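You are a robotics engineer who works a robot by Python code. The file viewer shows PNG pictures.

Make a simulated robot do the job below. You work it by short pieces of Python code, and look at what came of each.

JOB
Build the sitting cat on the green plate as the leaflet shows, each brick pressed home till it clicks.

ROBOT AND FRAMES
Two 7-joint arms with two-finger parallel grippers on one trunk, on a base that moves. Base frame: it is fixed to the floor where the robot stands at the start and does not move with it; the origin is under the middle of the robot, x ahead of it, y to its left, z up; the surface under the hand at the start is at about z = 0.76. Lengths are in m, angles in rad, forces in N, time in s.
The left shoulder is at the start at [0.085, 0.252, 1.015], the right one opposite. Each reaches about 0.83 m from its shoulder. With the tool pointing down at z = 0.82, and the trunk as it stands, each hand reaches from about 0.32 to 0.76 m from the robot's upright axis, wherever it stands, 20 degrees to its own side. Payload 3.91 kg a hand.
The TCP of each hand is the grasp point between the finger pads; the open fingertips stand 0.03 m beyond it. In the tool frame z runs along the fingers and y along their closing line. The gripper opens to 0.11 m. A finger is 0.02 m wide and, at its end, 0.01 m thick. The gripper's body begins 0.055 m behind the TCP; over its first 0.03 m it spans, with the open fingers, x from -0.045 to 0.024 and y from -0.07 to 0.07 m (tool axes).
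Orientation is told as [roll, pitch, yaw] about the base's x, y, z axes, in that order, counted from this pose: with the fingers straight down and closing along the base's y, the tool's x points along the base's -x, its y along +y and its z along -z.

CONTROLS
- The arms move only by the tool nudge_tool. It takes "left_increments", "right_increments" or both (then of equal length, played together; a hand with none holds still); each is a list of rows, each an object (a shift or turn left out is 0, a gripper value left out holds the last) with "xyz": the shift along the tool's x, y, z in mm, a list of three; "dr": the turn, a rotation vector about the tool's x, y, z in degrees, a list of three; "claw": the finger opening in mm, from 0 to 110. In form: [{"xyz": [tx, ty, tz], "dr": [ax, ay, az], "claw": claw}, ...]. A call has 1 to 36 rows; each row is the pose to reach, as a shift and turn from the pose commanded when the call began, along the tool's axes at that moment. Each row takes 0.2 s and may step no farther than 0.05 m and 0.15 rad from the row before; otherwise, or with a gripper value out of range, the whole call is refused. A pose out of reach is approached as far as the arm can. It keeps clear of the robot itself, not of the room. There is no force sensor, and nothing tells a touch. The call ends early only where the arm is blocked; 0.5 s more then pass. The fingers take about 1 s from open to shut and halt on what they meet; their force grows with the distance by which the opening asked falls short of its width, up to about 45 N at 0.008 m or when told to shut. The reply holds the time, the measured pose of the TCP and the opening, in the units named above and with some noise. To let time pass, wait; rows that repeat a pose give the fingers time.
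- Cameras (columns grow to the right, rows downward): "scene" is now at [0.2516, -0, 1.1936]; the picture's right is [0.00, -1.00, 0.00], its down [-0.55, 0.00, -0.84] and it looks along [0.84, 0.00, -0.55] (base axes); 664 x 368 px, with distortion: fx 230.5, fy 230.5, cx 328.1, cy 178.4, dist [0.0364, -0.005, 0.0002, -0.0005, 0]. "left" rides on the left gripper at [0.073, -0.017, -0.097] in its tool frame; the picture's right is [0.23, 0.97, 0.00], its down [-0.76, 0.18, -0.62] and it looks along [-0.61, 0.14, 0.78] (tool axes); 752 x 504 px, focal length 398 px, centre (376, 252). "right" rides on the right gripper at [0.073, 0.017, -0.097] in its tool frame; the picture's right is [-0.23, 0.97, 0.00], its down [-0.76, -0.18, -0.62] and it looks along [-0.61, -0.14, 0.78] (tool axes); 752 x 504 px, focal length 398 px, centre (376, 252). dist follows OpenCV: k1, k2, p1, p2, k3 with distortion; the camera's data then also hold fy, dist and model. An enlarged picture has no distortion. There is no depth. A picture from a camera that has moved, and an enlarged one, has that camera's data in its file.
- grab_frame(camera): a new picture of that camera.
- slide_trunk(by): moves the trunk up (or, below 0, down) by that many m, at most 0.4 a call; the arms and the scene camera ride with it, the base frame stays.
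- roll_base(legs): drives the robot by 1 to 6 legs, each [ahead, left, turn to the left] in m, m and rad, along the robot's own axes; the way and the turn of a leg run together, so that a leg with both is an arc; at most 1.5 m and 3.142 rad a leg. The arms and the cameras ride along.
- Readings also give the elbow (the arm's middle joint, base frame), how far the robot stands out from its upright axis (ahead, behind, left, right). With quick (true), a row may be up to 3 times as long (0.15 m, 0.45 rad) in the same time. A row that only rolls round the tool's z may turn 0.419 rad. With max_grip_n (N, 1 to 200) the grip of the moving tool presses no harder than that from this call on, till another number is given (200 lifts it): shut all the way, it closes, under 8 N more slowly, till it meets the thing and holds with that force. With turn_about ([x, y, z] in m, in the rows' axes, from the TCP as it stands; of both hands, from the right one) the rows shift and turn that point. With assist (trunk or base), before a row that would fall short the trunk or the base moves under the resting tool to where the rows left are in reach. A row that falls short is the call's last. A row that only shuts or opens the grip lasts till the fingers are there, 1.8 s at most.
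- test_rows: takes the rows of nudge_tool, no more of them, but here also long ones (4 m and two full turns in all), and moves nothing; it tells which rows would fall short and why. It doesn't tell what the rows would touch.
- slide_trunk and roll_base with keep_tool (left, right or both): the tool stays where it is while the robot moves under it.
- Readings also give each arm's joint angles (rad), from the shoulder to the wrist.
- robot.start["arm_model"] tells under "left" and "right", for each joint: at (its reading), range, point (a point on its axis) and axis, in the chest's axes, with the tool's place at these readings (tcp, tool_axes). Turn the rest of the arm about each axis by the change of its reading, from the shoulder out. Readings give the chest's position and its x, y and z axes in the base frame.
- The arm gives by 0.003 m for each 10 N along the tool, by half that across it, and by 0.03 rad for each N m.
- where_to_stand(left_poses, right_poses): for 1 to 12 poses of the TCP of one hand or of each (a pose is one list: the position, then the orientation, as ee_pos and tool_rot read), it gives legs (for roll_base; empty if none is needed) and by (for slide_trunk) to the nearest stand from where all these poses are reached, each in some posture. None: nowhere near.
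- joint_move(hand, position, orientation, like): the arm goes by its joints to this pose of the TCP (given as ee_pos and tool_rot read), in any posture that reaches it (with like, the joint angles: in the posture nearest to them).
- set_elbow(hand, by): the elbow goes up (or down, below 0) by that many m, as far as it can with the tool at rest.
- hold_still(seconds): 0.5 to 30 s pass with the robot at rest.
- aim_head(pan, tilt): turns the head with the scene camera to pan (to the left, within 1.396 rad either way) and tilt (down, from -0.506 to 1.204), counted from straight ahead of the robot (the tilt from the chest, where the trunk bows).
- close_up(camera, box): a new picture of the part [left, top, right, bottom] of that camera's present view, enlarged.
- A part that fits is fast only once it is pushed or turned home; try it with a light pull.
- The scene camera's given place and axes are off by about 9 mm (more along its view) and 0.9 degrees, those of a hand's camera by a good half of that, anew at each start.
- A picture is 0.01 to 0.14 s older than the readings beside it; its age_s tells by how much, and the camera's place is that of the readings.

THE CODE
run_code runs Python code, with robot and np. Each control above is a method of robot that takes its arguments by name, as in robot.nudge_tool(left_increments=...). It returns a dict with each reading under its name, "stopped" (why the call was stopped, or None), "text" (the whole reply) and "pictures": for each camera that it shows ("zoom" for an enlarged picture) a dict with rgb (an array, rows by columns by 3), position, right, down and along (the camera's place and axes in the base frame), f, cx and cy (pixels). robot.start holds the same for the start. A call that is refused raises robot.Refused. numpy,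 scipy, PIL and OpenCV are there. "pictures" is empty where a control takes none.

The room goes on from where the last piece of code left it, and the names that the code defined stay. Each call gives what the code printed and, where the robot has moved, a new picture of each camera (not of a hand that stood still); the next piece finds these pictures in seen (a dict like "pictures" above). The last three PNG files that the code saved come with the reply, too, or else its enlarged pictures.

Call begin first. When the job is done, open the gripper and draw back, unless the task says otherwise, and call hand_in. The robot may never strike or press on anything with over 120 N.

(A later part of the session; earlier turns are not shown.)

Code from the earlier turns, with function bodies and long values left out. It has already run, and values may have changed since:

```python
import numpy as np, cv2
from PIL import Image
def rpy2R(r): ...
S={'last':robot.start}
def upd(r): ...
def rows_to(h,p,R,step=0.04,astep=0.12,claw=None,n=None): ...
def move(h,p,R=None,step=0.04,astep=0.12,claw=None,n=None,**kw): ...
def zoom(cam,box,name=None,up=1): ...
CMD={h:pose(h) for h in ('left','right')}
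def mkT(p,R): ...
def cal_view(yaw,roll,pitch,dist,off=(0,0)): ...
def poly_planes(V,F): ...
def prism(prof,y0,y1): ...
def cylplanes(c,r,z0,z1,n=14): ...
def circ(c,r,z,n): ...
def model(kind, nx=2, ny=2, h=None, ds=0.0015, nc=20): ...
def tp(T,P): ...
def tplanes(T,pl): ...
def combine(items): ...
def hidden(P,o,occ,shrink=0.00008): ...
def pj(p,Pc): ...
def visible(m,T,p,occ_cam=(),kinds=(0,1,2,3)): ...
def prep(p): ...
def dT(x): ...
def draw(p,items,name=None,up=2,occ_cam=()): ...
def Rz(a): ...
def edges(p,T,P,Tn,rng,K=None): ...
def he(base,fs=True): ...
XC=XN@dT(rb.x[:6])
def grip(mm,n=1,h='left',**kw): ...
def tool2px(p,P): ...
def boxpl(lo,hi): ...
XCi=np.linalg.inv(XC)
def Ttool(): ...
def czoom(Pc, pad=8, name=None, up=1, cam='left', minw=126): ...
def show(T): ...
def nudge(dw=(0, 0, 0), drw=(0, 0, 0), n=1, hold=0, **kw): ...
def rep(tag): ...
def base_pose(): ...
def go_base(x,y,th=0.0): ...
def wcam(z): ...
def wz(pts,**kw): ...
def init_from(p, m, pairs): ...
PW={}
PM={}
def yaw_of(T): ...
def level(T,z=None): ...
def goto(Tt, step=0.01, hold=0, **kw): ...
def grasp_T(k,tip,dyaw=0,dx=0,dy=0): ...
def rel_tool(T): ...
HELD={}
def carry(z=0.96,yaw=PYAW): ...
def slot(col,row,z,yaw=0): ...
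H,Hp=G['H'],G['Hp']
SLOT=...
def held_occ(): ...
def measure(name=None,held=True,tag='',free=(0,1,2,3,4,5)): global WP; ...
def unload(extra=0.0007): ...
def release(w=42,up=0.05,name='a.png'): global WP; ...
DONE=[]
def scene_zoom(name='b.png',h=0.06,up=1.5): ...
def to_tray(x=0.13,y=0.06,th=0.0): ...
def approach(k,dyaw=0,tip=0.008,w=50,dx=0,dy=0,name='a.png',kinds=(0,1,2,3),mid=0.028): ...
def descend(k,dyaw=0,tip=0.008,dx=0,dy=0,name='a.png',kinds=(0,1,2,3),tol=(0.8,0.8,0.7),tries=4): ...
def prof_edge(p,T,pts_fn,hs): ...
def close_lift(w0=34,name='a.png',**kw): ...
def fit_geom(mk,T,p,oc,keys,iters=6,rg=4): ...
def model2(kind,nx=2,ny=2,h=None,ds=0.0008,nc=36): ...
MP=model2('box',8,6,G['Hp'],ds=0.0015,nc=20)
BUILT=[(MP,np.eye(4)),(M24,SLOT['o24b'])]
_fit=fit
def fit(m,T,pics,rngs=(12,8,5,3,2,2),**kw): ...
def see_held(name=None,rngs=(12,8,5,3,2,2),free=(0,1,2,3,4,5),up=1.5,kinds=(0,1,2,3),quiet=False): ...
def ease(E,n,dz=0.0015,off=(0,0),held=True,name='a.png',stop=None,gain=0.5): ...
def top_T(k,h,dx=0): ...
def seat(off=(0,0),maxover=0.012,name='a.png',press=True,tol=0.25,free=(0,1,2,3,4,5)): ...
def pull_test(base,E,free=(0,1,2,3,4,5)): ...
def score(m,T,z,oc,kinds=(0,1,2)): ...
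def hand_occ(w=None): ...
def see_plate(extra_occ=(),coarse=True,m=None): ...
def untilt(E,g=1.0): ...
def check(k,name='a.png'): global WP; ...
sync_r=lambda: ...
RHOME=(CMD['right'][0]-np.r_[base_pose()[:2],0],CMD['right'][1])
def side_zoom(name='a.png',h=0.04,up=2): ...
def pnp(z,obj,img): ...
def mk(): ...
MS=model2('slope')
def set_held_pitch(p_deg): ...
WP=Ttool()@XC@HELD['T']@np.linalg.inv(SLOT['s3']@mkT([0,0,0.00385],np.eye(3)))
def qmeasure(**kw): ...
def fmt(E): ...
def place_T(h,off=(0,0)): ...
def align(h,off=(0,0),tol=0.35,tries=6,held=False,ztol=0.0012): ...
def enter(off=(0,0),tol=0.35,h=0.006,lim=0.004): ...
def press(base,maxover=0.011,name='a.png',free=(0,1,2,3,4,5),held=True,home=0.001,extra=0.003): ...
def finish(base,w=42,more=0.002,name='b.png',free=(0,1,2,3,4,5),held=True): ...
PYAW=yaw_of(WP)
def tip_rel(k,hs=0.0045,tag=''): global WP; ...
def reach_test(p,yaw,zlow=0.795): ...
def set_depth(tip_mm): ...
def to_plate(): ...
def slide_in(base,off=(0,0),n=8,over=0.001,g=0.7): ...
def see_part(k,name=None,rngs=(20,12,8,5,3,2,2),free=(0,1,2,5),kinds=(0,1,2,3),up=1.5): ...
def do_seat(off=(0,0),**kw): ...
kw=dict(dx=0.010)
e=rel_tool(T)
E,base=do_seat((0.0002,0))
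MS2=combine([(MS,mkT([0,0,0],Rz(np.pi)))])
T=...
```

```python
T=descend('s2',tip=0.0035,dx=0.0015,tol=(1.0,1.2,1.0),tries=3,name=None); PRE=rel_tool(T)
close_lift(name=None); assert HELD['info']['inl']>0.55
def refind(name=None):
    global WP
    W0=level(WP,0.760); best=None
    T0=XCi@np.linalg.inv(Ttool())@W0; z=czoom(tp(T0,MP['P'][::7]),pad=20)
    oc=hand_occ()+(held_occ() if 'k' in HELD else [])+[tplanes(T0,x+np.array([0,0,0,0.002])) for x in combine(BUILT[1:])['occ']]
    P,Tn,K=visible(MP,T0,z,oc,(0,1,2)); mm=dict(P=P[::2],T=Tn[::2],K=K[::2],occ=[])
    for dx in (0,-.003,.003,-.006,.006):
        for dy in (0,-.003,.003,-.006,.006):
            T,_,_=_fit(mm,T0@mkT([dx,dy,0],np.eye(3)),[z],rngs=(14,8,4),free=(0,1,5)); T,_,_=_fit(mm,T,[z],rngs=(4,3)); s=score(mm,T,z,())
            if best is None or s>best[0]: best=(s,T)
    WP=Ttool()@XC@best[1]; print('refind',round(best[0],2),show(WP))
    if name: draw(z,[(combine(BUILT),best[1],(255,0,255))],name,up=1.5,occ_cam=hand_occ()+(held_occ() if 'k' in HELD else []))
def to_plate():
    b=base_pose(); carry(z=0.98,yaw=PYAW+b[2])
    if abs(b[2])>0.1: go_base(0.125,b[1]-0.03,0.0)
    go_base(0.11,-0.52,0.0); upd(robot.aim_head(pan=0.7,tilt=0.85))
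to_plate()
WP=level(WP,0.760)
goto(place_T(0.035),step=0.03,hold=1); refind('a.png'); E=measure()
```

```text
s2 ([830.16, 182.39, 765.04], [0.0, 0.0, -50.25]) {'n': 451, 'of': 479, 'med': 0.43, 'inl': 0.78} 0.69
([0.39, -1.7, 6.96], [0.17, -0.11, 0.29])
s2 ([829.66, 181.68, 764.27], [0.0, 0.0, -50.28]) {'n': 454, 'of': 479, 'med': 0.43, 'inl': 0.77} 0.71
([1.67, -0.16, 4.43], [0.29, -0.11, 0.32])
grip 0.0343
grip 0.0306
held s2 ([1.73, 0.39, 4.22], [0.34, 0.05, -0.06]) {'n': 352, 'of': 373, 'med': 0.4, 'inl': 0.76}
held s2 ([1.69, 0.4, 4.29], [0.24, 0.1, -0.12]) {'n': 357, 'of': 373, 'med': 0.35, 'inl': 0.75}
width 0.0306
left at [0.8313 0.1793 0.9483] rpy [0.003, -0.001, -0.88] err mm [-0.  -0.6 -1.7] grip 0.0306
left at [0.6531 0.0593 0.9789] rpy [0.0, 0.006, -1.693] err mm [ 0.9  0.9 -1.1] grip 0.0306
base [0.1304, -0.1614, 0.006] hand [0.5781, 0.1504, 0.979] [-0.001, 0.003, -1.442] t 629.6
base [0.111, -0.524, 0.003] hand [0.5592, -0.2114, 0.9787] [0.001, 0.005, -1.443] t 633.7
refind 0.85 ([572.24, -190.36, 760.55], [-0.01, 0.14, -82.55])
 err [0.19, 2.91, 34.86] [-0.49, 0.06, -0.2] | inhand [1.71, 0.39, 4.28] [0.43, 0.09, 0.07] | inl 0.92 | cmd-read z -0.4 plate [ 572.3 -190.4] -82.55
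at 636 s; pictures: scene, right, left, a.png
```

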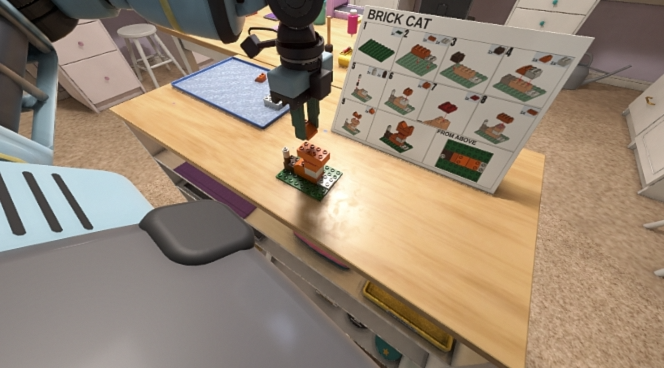

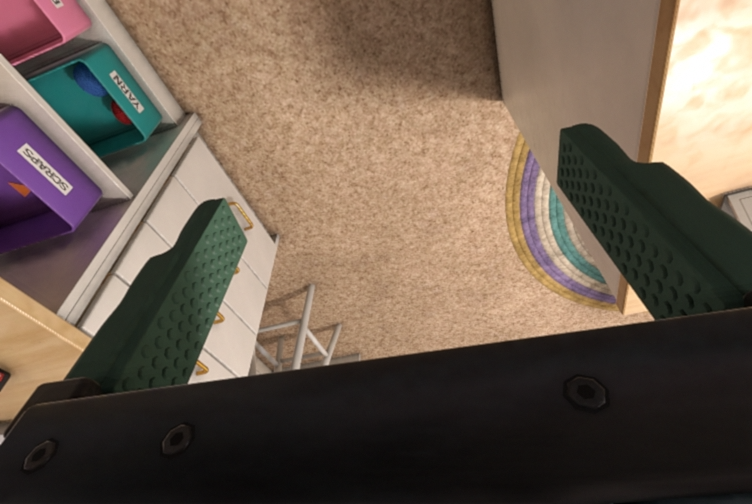

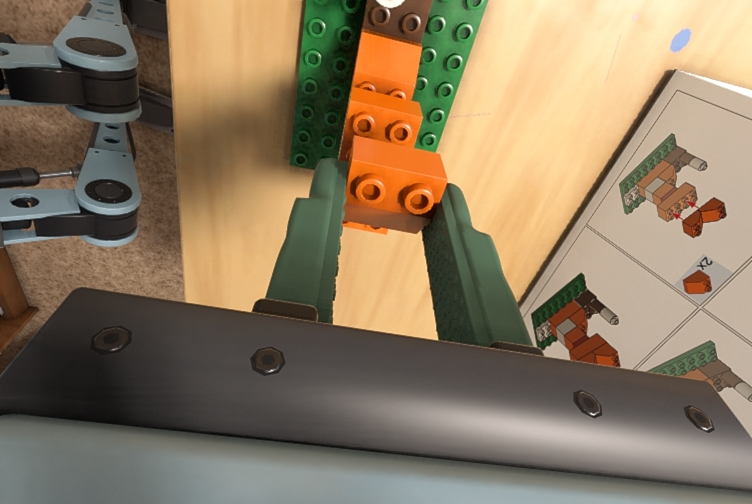

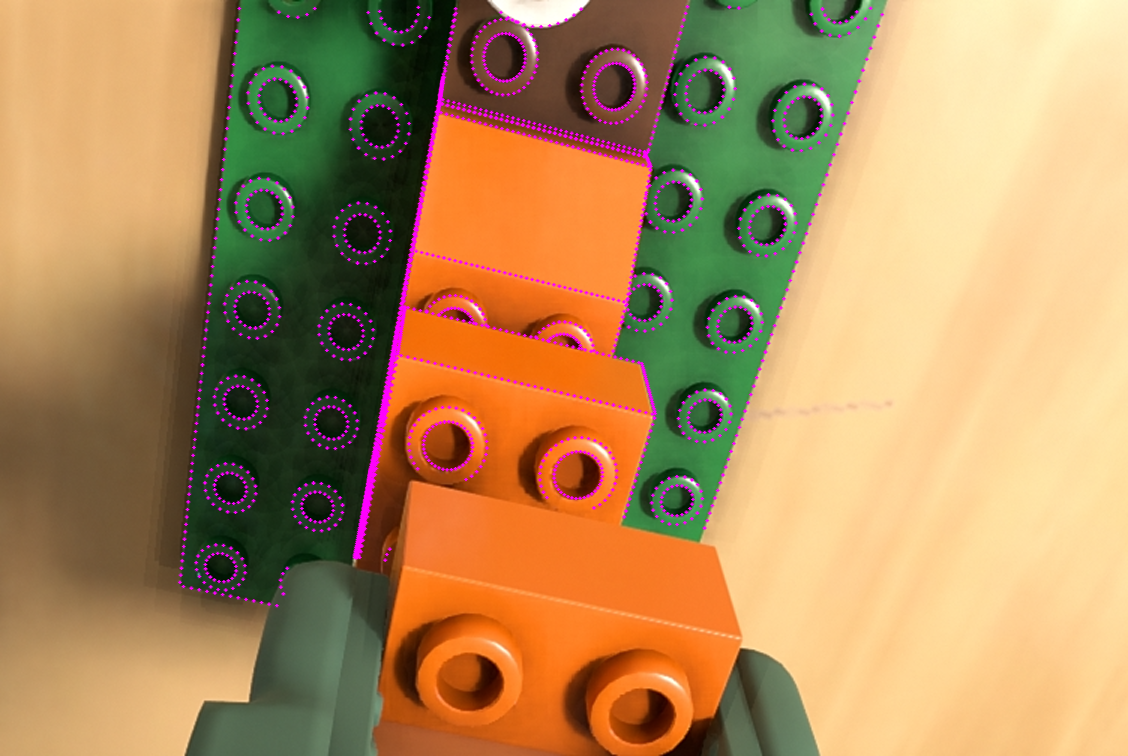

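```python
E=align(0.014,tol=0.9,tries=3)
E,base=do_seat((0.0001,-0.0001))
```

```text
align (0.46 1.24 14.84|0.3 -0.1 -0.2) (-0.57 0.63 14.69|0.3 -0.1 -0.2)
align (0.67 -1.10 5.16|0.2 -0.1 -0.2) (-0.03 -0.23 6.25|0.3 -0.1 -0.2)
enter (0.11 -0.10 5.04|0.2 -0.1 -0.2)o-0.1 (0.16 -0.42 3.96|0.2 -0.1 -0.2)o-0.2 (0.14 -0.45 3.76|0.3 -0.1 -0.2)o0.6 (0.14 -0.45 3.76|0.3 -0.1 -0.2)o1.6 (0.15 -0.36 3.46|0.3 -0.0 -0.2)o2.3
press (0.03 -0.46 3.57|0.4 0.1 -0.1)o3.9 (0.10 -0.35 3.06|0.6 0.1 -0.1)o4.9 (0.19 -0.29 0.97|0.6 0.0 -0.1)o4.3
end err [0.2, -0.26, 0.52] [0.65, -0.14, -0.18] | inhand [1.78, 0.42, 4.17] [0.19, 0.23, 0.0] | inl 0.91 | cmd-read z -7.2 plate [ 572.4 -190.6] -82.68
at 644 s; pictures: scene, left, a.png
```

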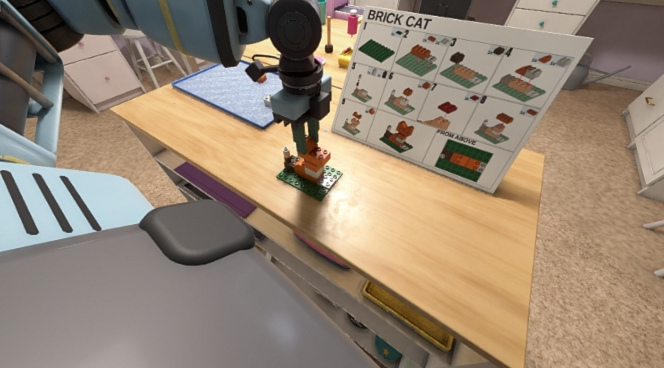

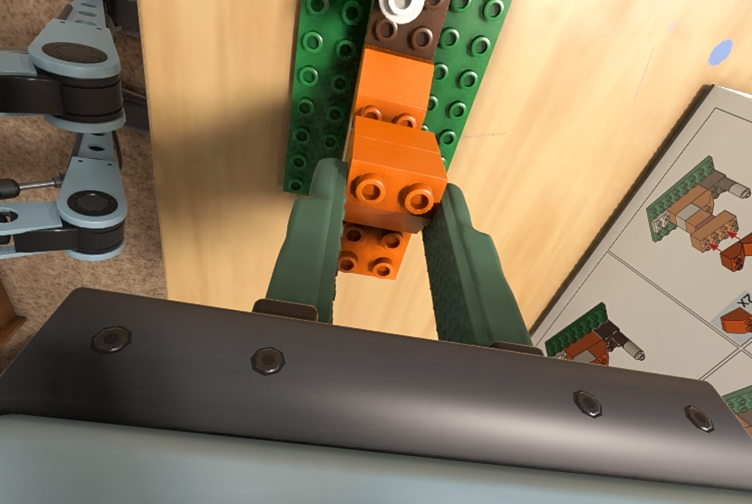

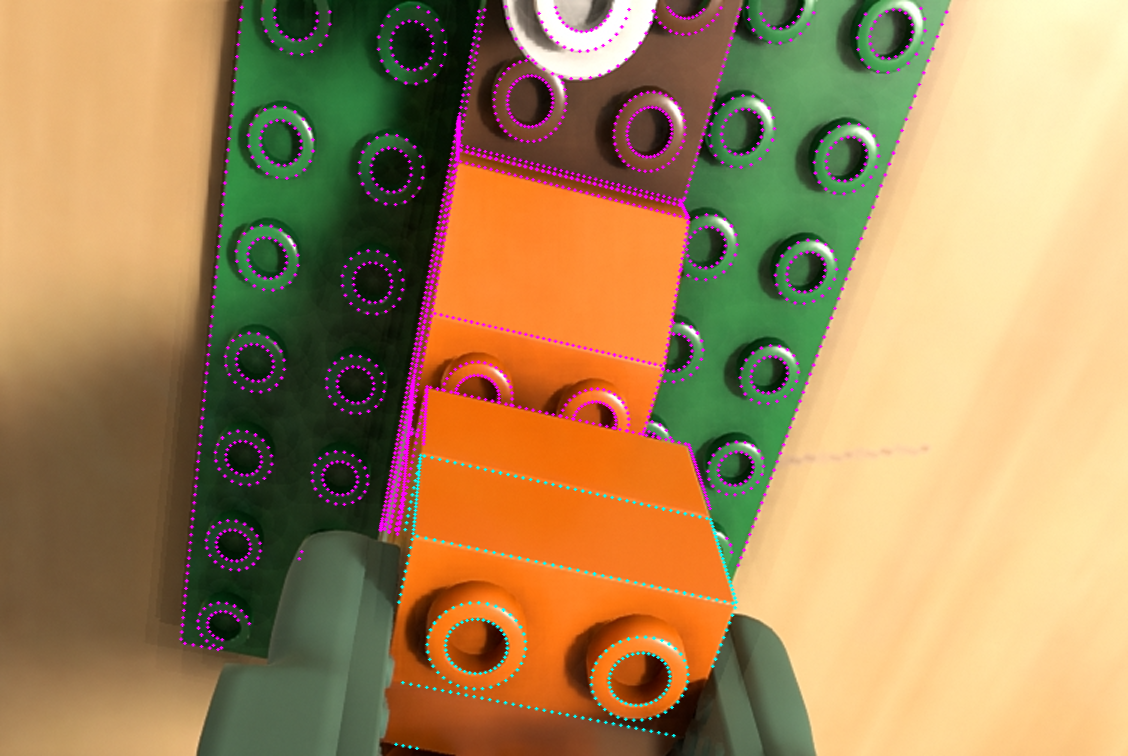

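```python
untilt(E,0.8); E=measure(tag='levelled')
for i in range(2):
    nudge([0,0,-0.0015],hold=2); E=measure('a.png' if i else None,tag='press')
```

```text
levelled err [0.18, -0.24, 0.49] [0.27, -0.23, -0.16] | inhand [1.81, 0.43, 4.11] [0.22, 0.21, -0.03] | inl 0.91 | cmd-read z -7.1 plate [ 572.3 -190.5] -82.61
press err [0.51, 0.08, -0.04] [0.88, -0.49, 0.05] | inhand [1.57, 0.41, 4.6] [-0.34, 0.43, -0.23] | inl 0.92 | cmd-read z -7.7 plate [ 573.5 -191.1] -82.61
press err [0.1, -0.22, 0.4] [0.34, -0.36, -0.18] | inhand [1.8, 0.44, 4.13] [0.17, 0.23, -0.01] | inl 0.91 | cmd-read z -9.2 plate [ 573.4 -191. ] -82.6
at 646 s; pictures: scene, a.png
```

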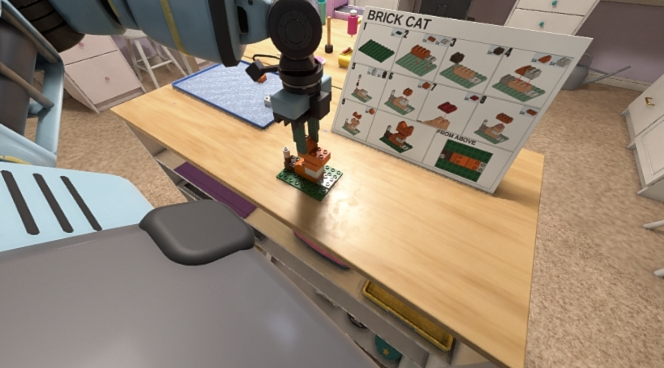

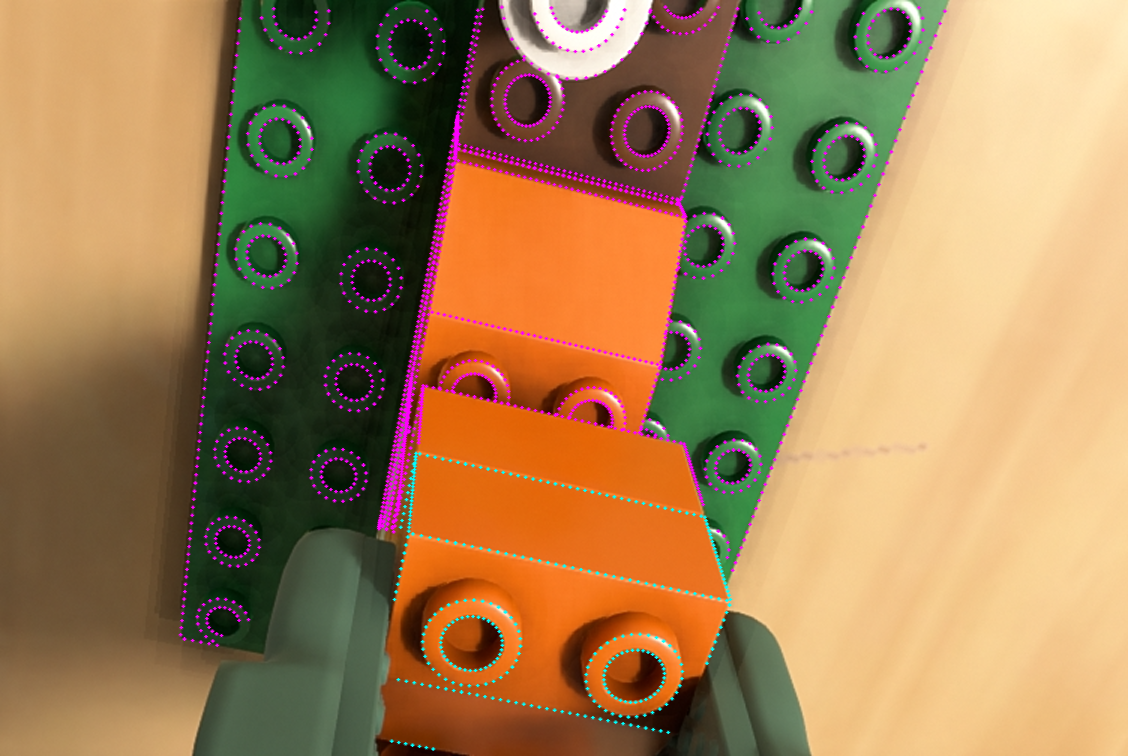

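```python
nudge([0,0,base+0.0004-CMD['left'][0][2]-0.001],n=3,hold=1); measure(tag='unloaded')
grip(33,3); grip(44,4); k=HELD.pop('k'); BUILT.append((PM[k],SLOT[k])); DONE.append(k)
nudge([0,0,0.025],n=4); nudge([0,0,0.025],n=2,hold=1); refind(); check('s2','b.png')
carry(z=0.98); go_base(0.13,-0.06,0.0); go_base(0.135,-0.06,-0.25); upd(robot.aim_head(pan=0.5,tilt=0.7))
if reach_test(PW['s1'][:2,3],yaw_of(PW['s1'])):
    T=approach('s1',w=44,mid=0.03)
```

```text
unloaded err [0.09, -0.01, 0.54] [0.05, -0.25, -0.15] | inhand [1.83, 0.45, 4.07] [0.18, 0.22, -0.04] | inl 0.92 | cmd-read z -0.5 plate [ 573.2 -190.7] -82.66
grip 0.0326
grip 0.0435
refind 0.86 ([571.45, -190.45, 760.71], [-0.07, 0.06, -82.66])
check s2 ([-0.35, -0.63, 1.63], [-1.05, 0.1, -0.65]) {'n': 433, 'of': 479, 'med': 0.69, 'inl': 0.63} plate ([571.43, -190.44, 760.79], [-0.1, 0.08, -82.68]) 0.93
left at [ 0.5745 -0.1904  0.9498] rpy [0.003, 0.002, -1.446] err mm [ 0.4  2.1 -0.2] grip 0.0435
left at [ 0.5596 -0.2153  0.9803] rpy [0.0, 0.001, -1.481] err mm [-0.9 -1.8  0.3] grip 0.0435
base [0.1291, -0.0616, 0.004] hand [0.5804, 0.2484, 0.9813] [-0.001, -0.001, -1.482] t 657.3
base [0.131, -0.0605, -0.254] hand [0.6492, 0.1264, 0.981] [-0.003, -0.001, -1.73] t 658.7
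every row is in reach
left at [0.8    0.2637 0.9189] rpy [0.0, -0.002, -1.225] err mm [-1.6 -1.3 -1.1] grip 0.0435
s1 ([799.03, 263.43, 762.7], [0.0, 0.0, -69.22]) {'n': 354, 'of': 465, 'med': 0.97, 'inl': 0.44} 0.37
s1 ([799.77, 264.79, 764.31], [0.0, 0.0, -69.54]) {'n': 398, 'of': 464, 'med': 0.21, 'inl': 0.75} 0.69
([-0.01, 0.57, 28.39], [-0.0, 0.06, 0.38])
at 663 s; pictures: scene, right, left, b.png, a.png
```

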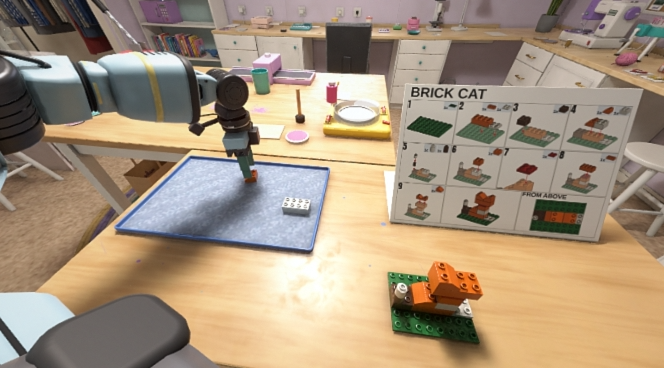

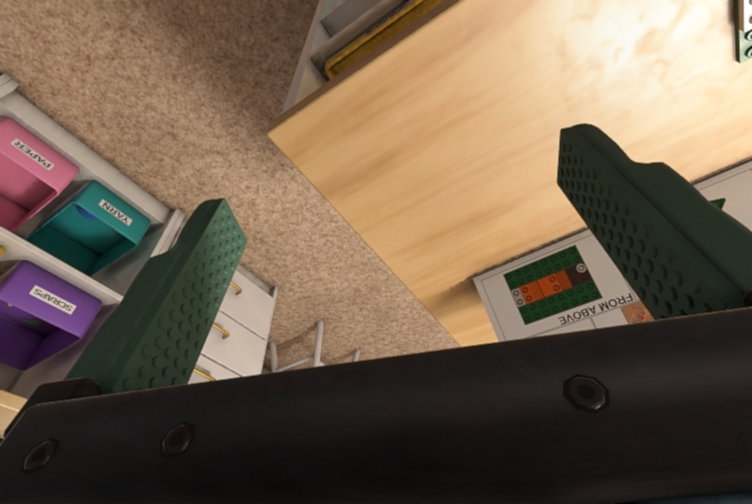

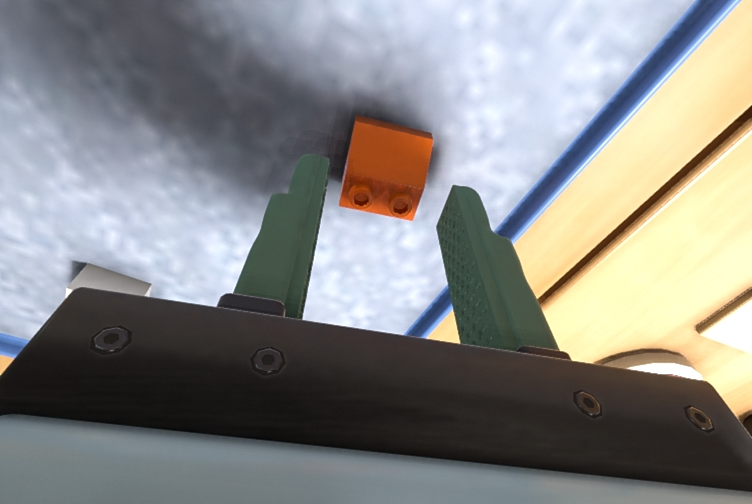

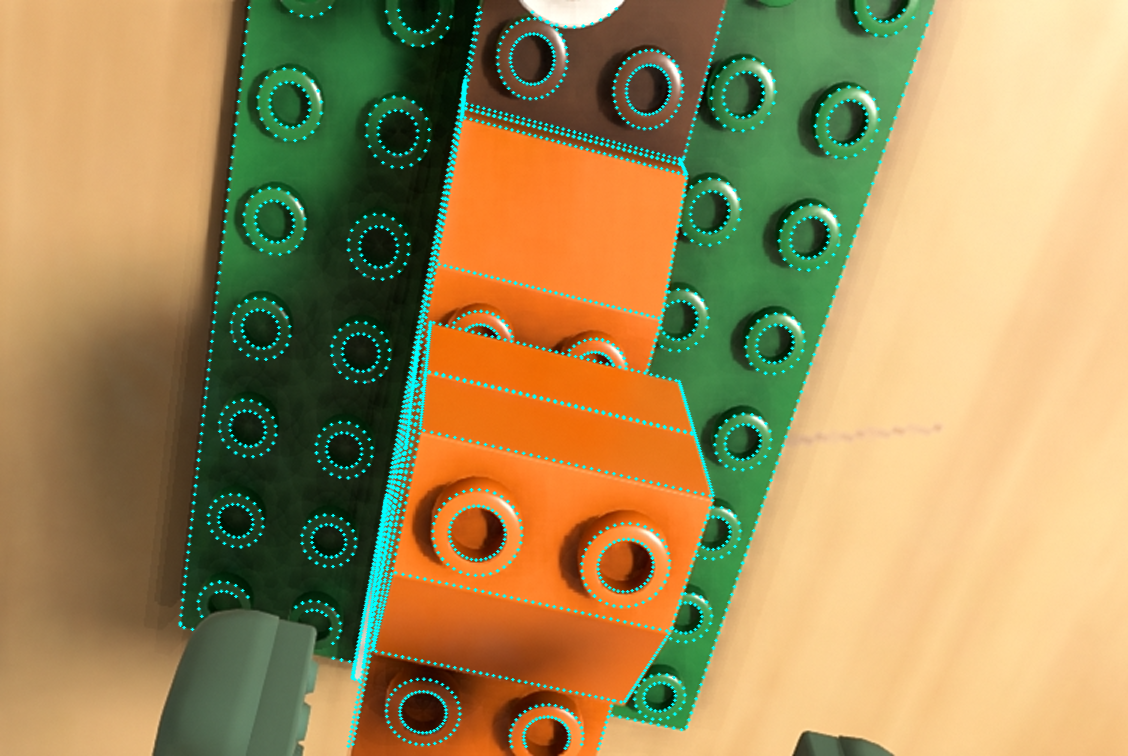

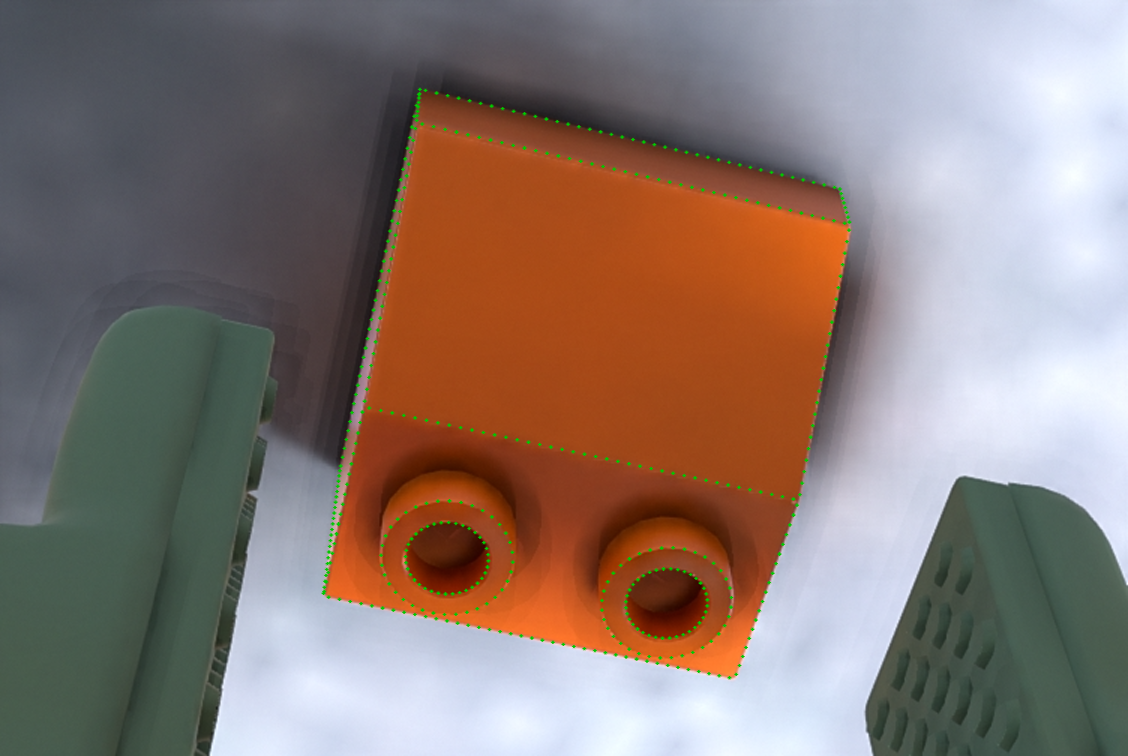

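```python
T=descend('s1',tip=0.0035,dx=-0.001,tol=(1.0,1.2,1.0),tries=3,name=None); PRE=rel_tool(T)
close_lift(name=None); assert HELD['info']['inl']>0.55
set_held_pitch(PRE[1][1])
to_plate(); WP=level(WP,0.760)
goto(place_T(0.04,(0.002,0)),step=0.03,hold=1); refind(); E=measure(held=False)
E=align(0.016,(0.002,0),tol=0.9,tries=3)
E=align(0.008,(0.0012,0),tol=0.8,tries=3)
E,base=do_seat((0.0004,-0.0001),free=(0,1,2,3,5))
```

```text
s1 ([798.89, 263.88, 764.38], [0.0, 0.0, -69.55]) {'n': 390, 'of': 464, 'med': 0.23, 'inl': 0.79} 0.68
([-1.29, 0.6, 7.62], [-0.0, 0.06, 0.39])
s1 ([797.91, 262.99, 763.7], [0.0, 0.0, -69.59]) {'n': 400, 'of': 464, 'med': 0.27, 'inl': 0.78} 0.67
([-0.5, -0.46, 3.9], [-0.06, 0.0, -0.14])
grip 0.0333
grip 0.0307
held s1 ([-0.47, 0.38, 3.9], [0.28, 0.07, 0.04]) {'n': 271, 'of': 340, 'med': 0.18, 'inl': 0.71}
held s1 ([-0.59, 0.38, 4.02], [0.17, 0.04, -0.04]) {'n': 301, 'of': 339, 'med': 0.19, 'inl': 0.74}
width 0.0307
held s1 ([-0.61, 0.39, 4.02], [0.16, -0.0, -0.05]) {'n': 296, 'of': 339, 'med': 0.18, 'inl': 0.76}
left at [0.7985 0.263  0.9479] rpy [-0.001, 0.0, -1.217] err mm [ 0.2 -2.  -2.1] grip 0.0307
left at [0.645  0.1282 0.9758] rpy [-0.003, 0.001, -1.697] err mm [ 1.3 -0.5 -4.2] grip 0.0307
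base [0.1316, -0.0903, 0.003] hand [0.5795, 0.2197, 0.9765] [-0.001, 0.0, -1.445] t 672.8
base [0.1131, -0.5193, 0.003] hand [0.5598, -0.2116, 0.9762] [-0.001, -0.002, -1.443] t 677.2
refind 0.8 ([573.58, -190.98, 759.54], [0.07, 0.11, -82.55])
 err [0.57, -2.55, 39.65] [-0.28, -0.15, -0.08] | inhand [-0.61, 0.39, 4.02] [0.16, -0.0, -0.05] | inl 0.89 | cmd-read z 0.7 plate [ 573.6 -191. ] -82.55
align (0.83 0.76 15.84|-0.4 -0.1 -0.1) (2.37 0.28 16.39|-0.4 -0.1 -0.1)
align (1.07 -1.00 7.64|-0.4 -0.2 -0.1) (1.39 0.49 8.77|-0.4 -0.2 -0.1)
align (0.44 -0.22 6.63|-0.3 -0.1 -0.1)
enter (0.44 -0.16 5.09|-0.3 -0.2 -0.1)o-0.3 (0.18 -0.00 3.83|-0.3 -0.1 0.1)o-0.5 (0.19 0.01 3.37|-0.3 -0.1 0.0)o0.0
press (0.32 0.21 2.93|0.4 -0.3 0.3)o1.1 (0.34 0.28 2.77|0.6 -0.3 0.3)o2.4 (0.45 0.33 2.41|0.6 -0.3 0.3)o3.6 (0.41 0.25 0.40|0.1 -0.3 -0.0)o3.0
end err [0.2, -0.02, 0.01] [0.03, -0.21, -0.14] | inhand [-0.56, 0.37, 3.95] [0.14, -0.0, 0.05] | inl 0.87 | cmd-read z -6.2 plate [ 572.9 -193.1] -82.65
at 687 s; pictures: scene, right, left, a.png
```

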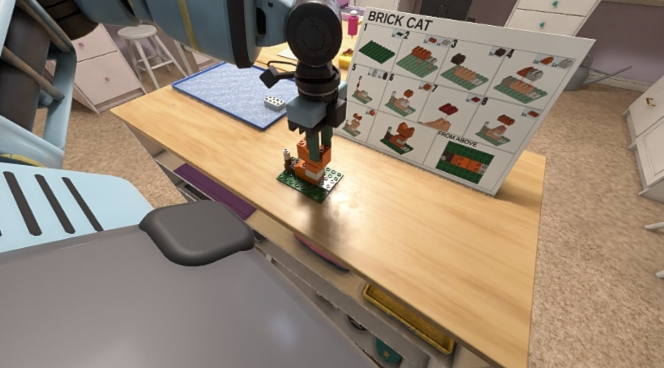

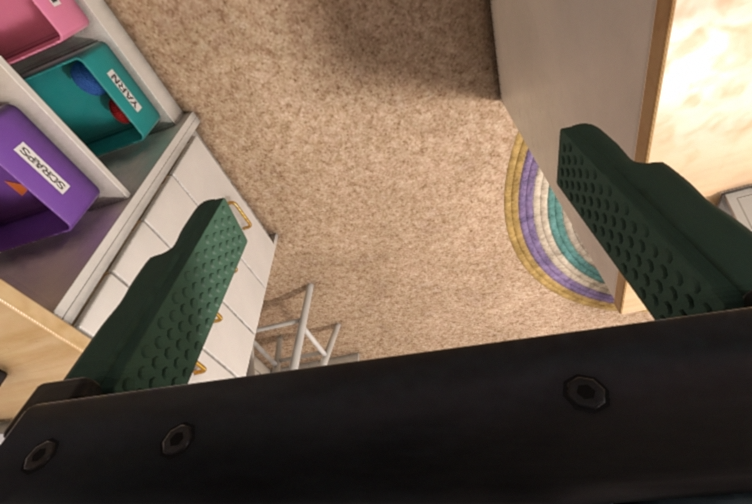

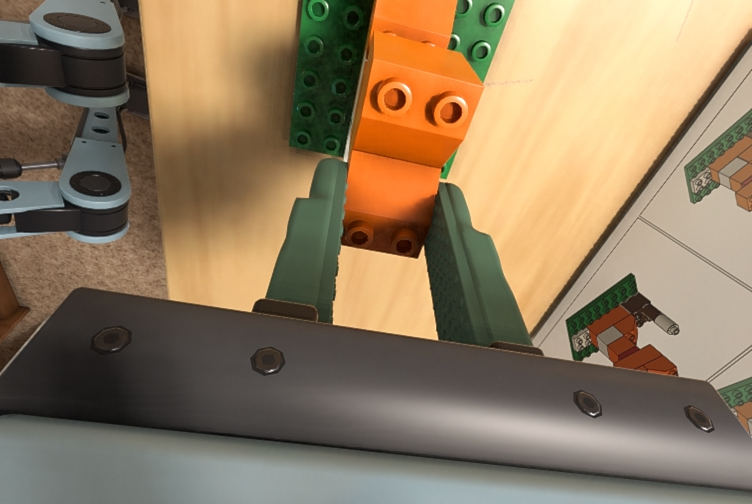

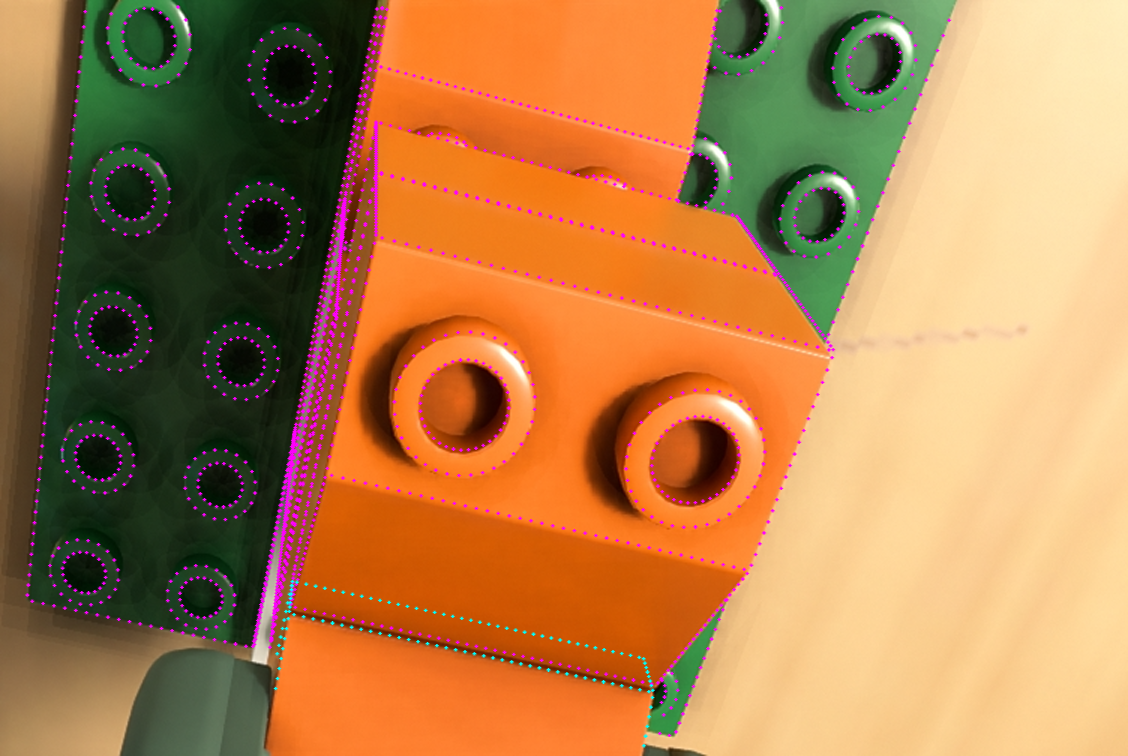

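```python
nudge([0,0,-0.003],n=2,hold=2); E=measure(tag='firm',free=(0,1,2,3,5))
nudge([0,0,base-CMD['left'][0][2]-0.001],n=3,hold=1); measure(tag='unloaded',free=(0,1,2,3,5))
grip(33,3); grip(46,4); k=HELD.pop('k'); BUILT.append((PM[k],SLOT[k])); DONE.append(k)
nudge([0,0,0.03],n=5); nudge([0,0,0.02],n=2,hold=1); refind()
move('left',[0.56,-0.08,1.0])
sync_r()
Rs=rpy2R([0,-0.98,0.85]); ps=np.array([0.47,-0.33,0.87]); print(ps+Rs@[0.073,0.017,-0.097], ps+Rs@[0,0,0.03])
rows=rows_to('right',ps+[0.02,-0.09,0.08],Rs); t=robot.test_rows(right_increments=rows)['text']; print(t)
if t.startswith('every'):
    r=move('right',ps+[0.02,-0.09,0.08],Rs)
    t=robot.test_rows(right_increments=rows_to('right',ps,Rs,step=0.025))['text']; print(t)
    if t.startswith('every'): r=move('right',ps,Rs,step=0.025); print(r['right_elbow'],r['right_joint angles'])
    zs=side_zoom(None,h=0.115); Image.fromarray(zs['rgb'][::-1,::-1]).resize((1504,1008),Image.LANCZOS).save('a.png')
```

```text
firm err [-0.49, -0.33, 0.99] [-0.84, -0.05, -0.6] | inhand [0.22, 0.34, 2.96] [0.96, -0.01, 0.5] | inl 0.87 | cmd-read z -9.1 plate [ 572.8 -193. ] -82.69
unloaded err [0.43, 0.07, -0.26] [0.36, -0.2, 0.06] | inhand [-0.82, 0.4, 4.3] [-0.13, -0.0, -0.17] | inl 0.85 | cmd-read z -1.2 plate [ 572.6 -191.1] -82.69
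grip 0.0326
grip 0.0457
refind 0.8 ([574.23, -191.45, 759.31], [0.03, 0.08, -82.65])
left at [ 0.5568 -0.0789  1.0014] rpy [0.003, -0.003, -1.446] err mm [-3.2  1.1  1.4] grip 0.0457
[ 0.37722449 -0.40985117  0.86340488] [ 0.48644343 -0.31128191  0.85328932]
every row is in reach
right at [ 0.4908 -0.4166  0.9499] rpy [0.005, -0.982, 0.844] err mm [ 0.8  3.4 -0.1] grip 0.11
every row is in reach
right at [ 0.4703 -0.3293  0.8698] rpy [0.004, -0.981, 0.842] err mm [ 0.3  0.7 -0.2] grip 0.11
[0.5267, -0.705, 1.0328] [2.269, -0.106, -1.726, 2.117, -2.59, 1.302, -1.524]
at 699 s; pictures: scene, right, left, a.png
```

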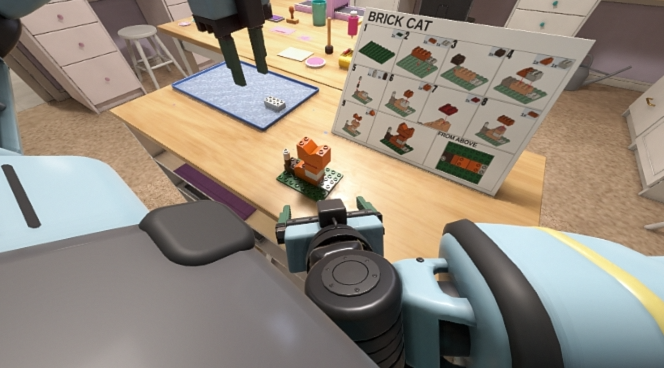

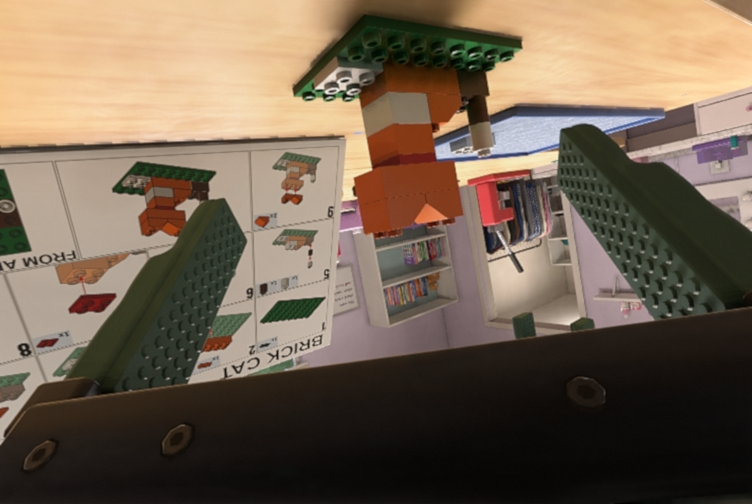

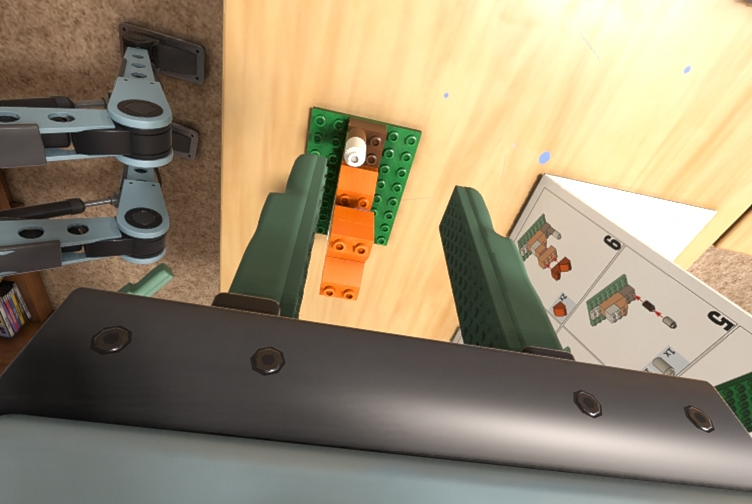

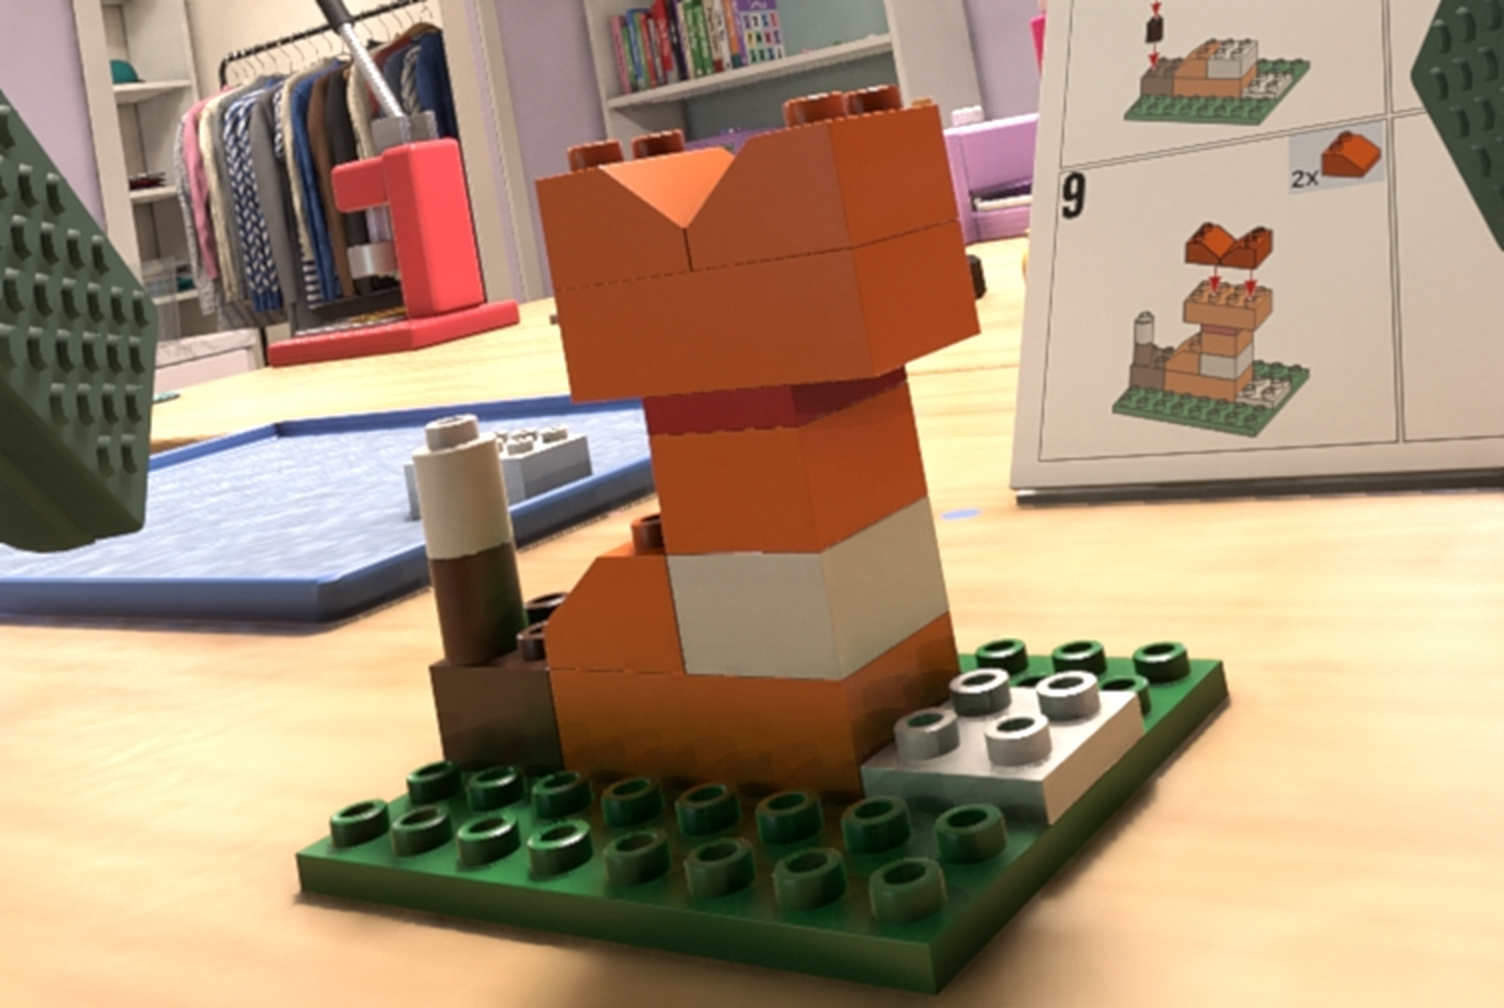

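```python
for box,n in (([345,150,471,235],'a.png'),([395,65,521,165],'b.png')):
    z=zoom('right',box); Image.fromarray(z['rgb'][::-1,::-1]).resize((1504,1008),Image.LANCZOS).save(n); print(z['f'])
```

```text
2358.0
2004.3
at 699 s; pictures: a.png, b.png
```

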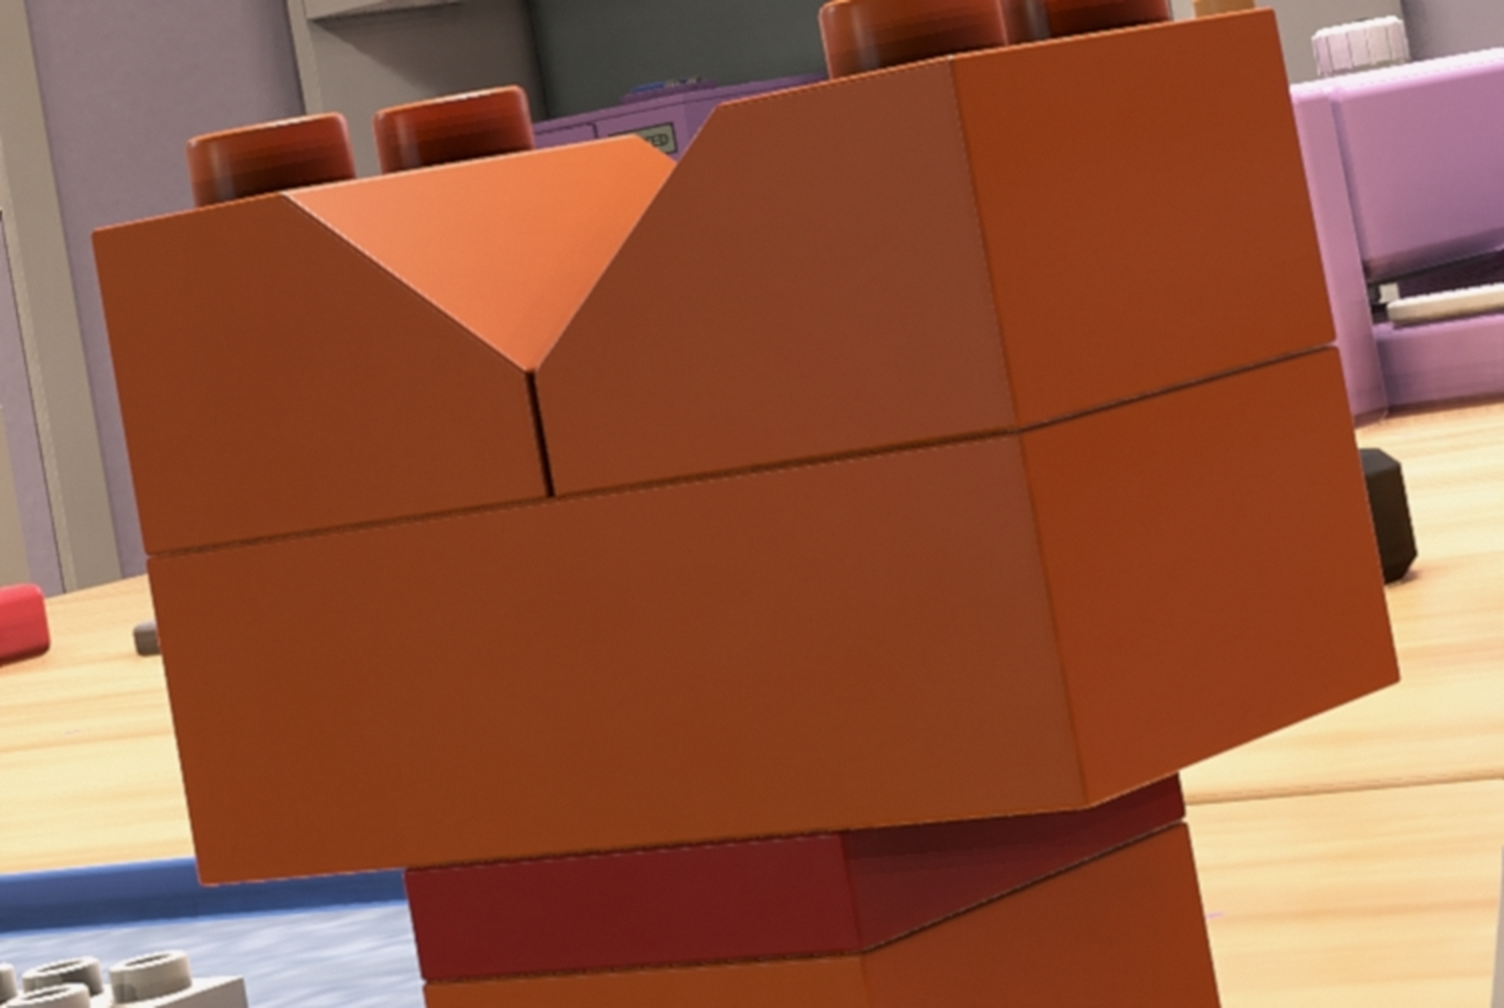

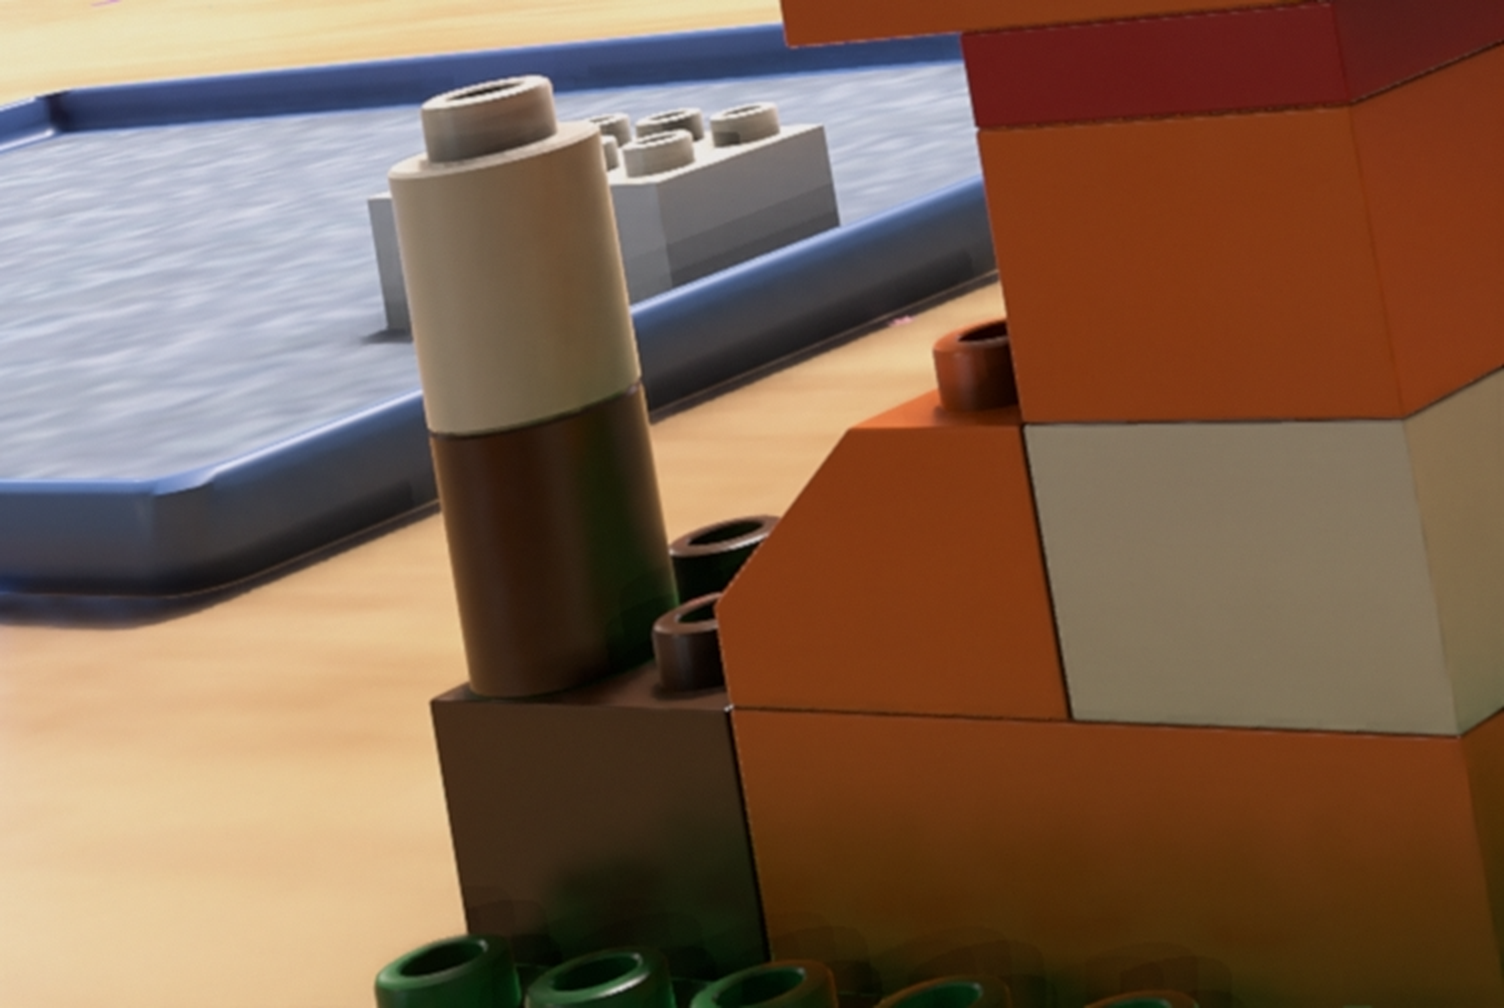

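```python
r=move('right',ps+[0.02,-0.09,0.08],Rs)
r=move('right',RHOME[0]+np.r_[base_pose()[:2],0]+[0.03,0,0],rpy2R([0,-0.1,0]))
r=move('left',[0.47,-0.08,1.08],rpy2R([0,0,-1.0]),claw=110); grip(110,4)
upd(robot.hold_still(seconds=2)); upd(robot.aim_head(pan=0.55,tilt=0.7))
scene_zoom('a.png',h=0.12,up=2)
print(S['last']['left_ee_pos'], S['last']['right_ee_pos'], S['last']['left_grip_width'], S['last']['right_grip_width'])
```

```text
right at [ 0.4881 -0.4084  0.9401] rpy [0.007, -0.98, 0.845] err mm [-1.9 11.6 -9.9] grip 0.11
right at [ 0.5194 -0.866   1.0272] rpy [0.006, -0.096, 0.002] err mm [ -2.   13.4 -10.2] grip 0.11
left at [ 0.4687 -0.0791  1.0803] rpy [0.0, 0.002, -1.001] err mm [-1.3  0.9  0.3] grip 0.1102
grip 0.1102
[0.4687, -0.0792, 1.0805] [0.5185, -0.8661, 1.0261] 0.1102 0.11
at 709 s; pictures: scene, right, left, a.png
```

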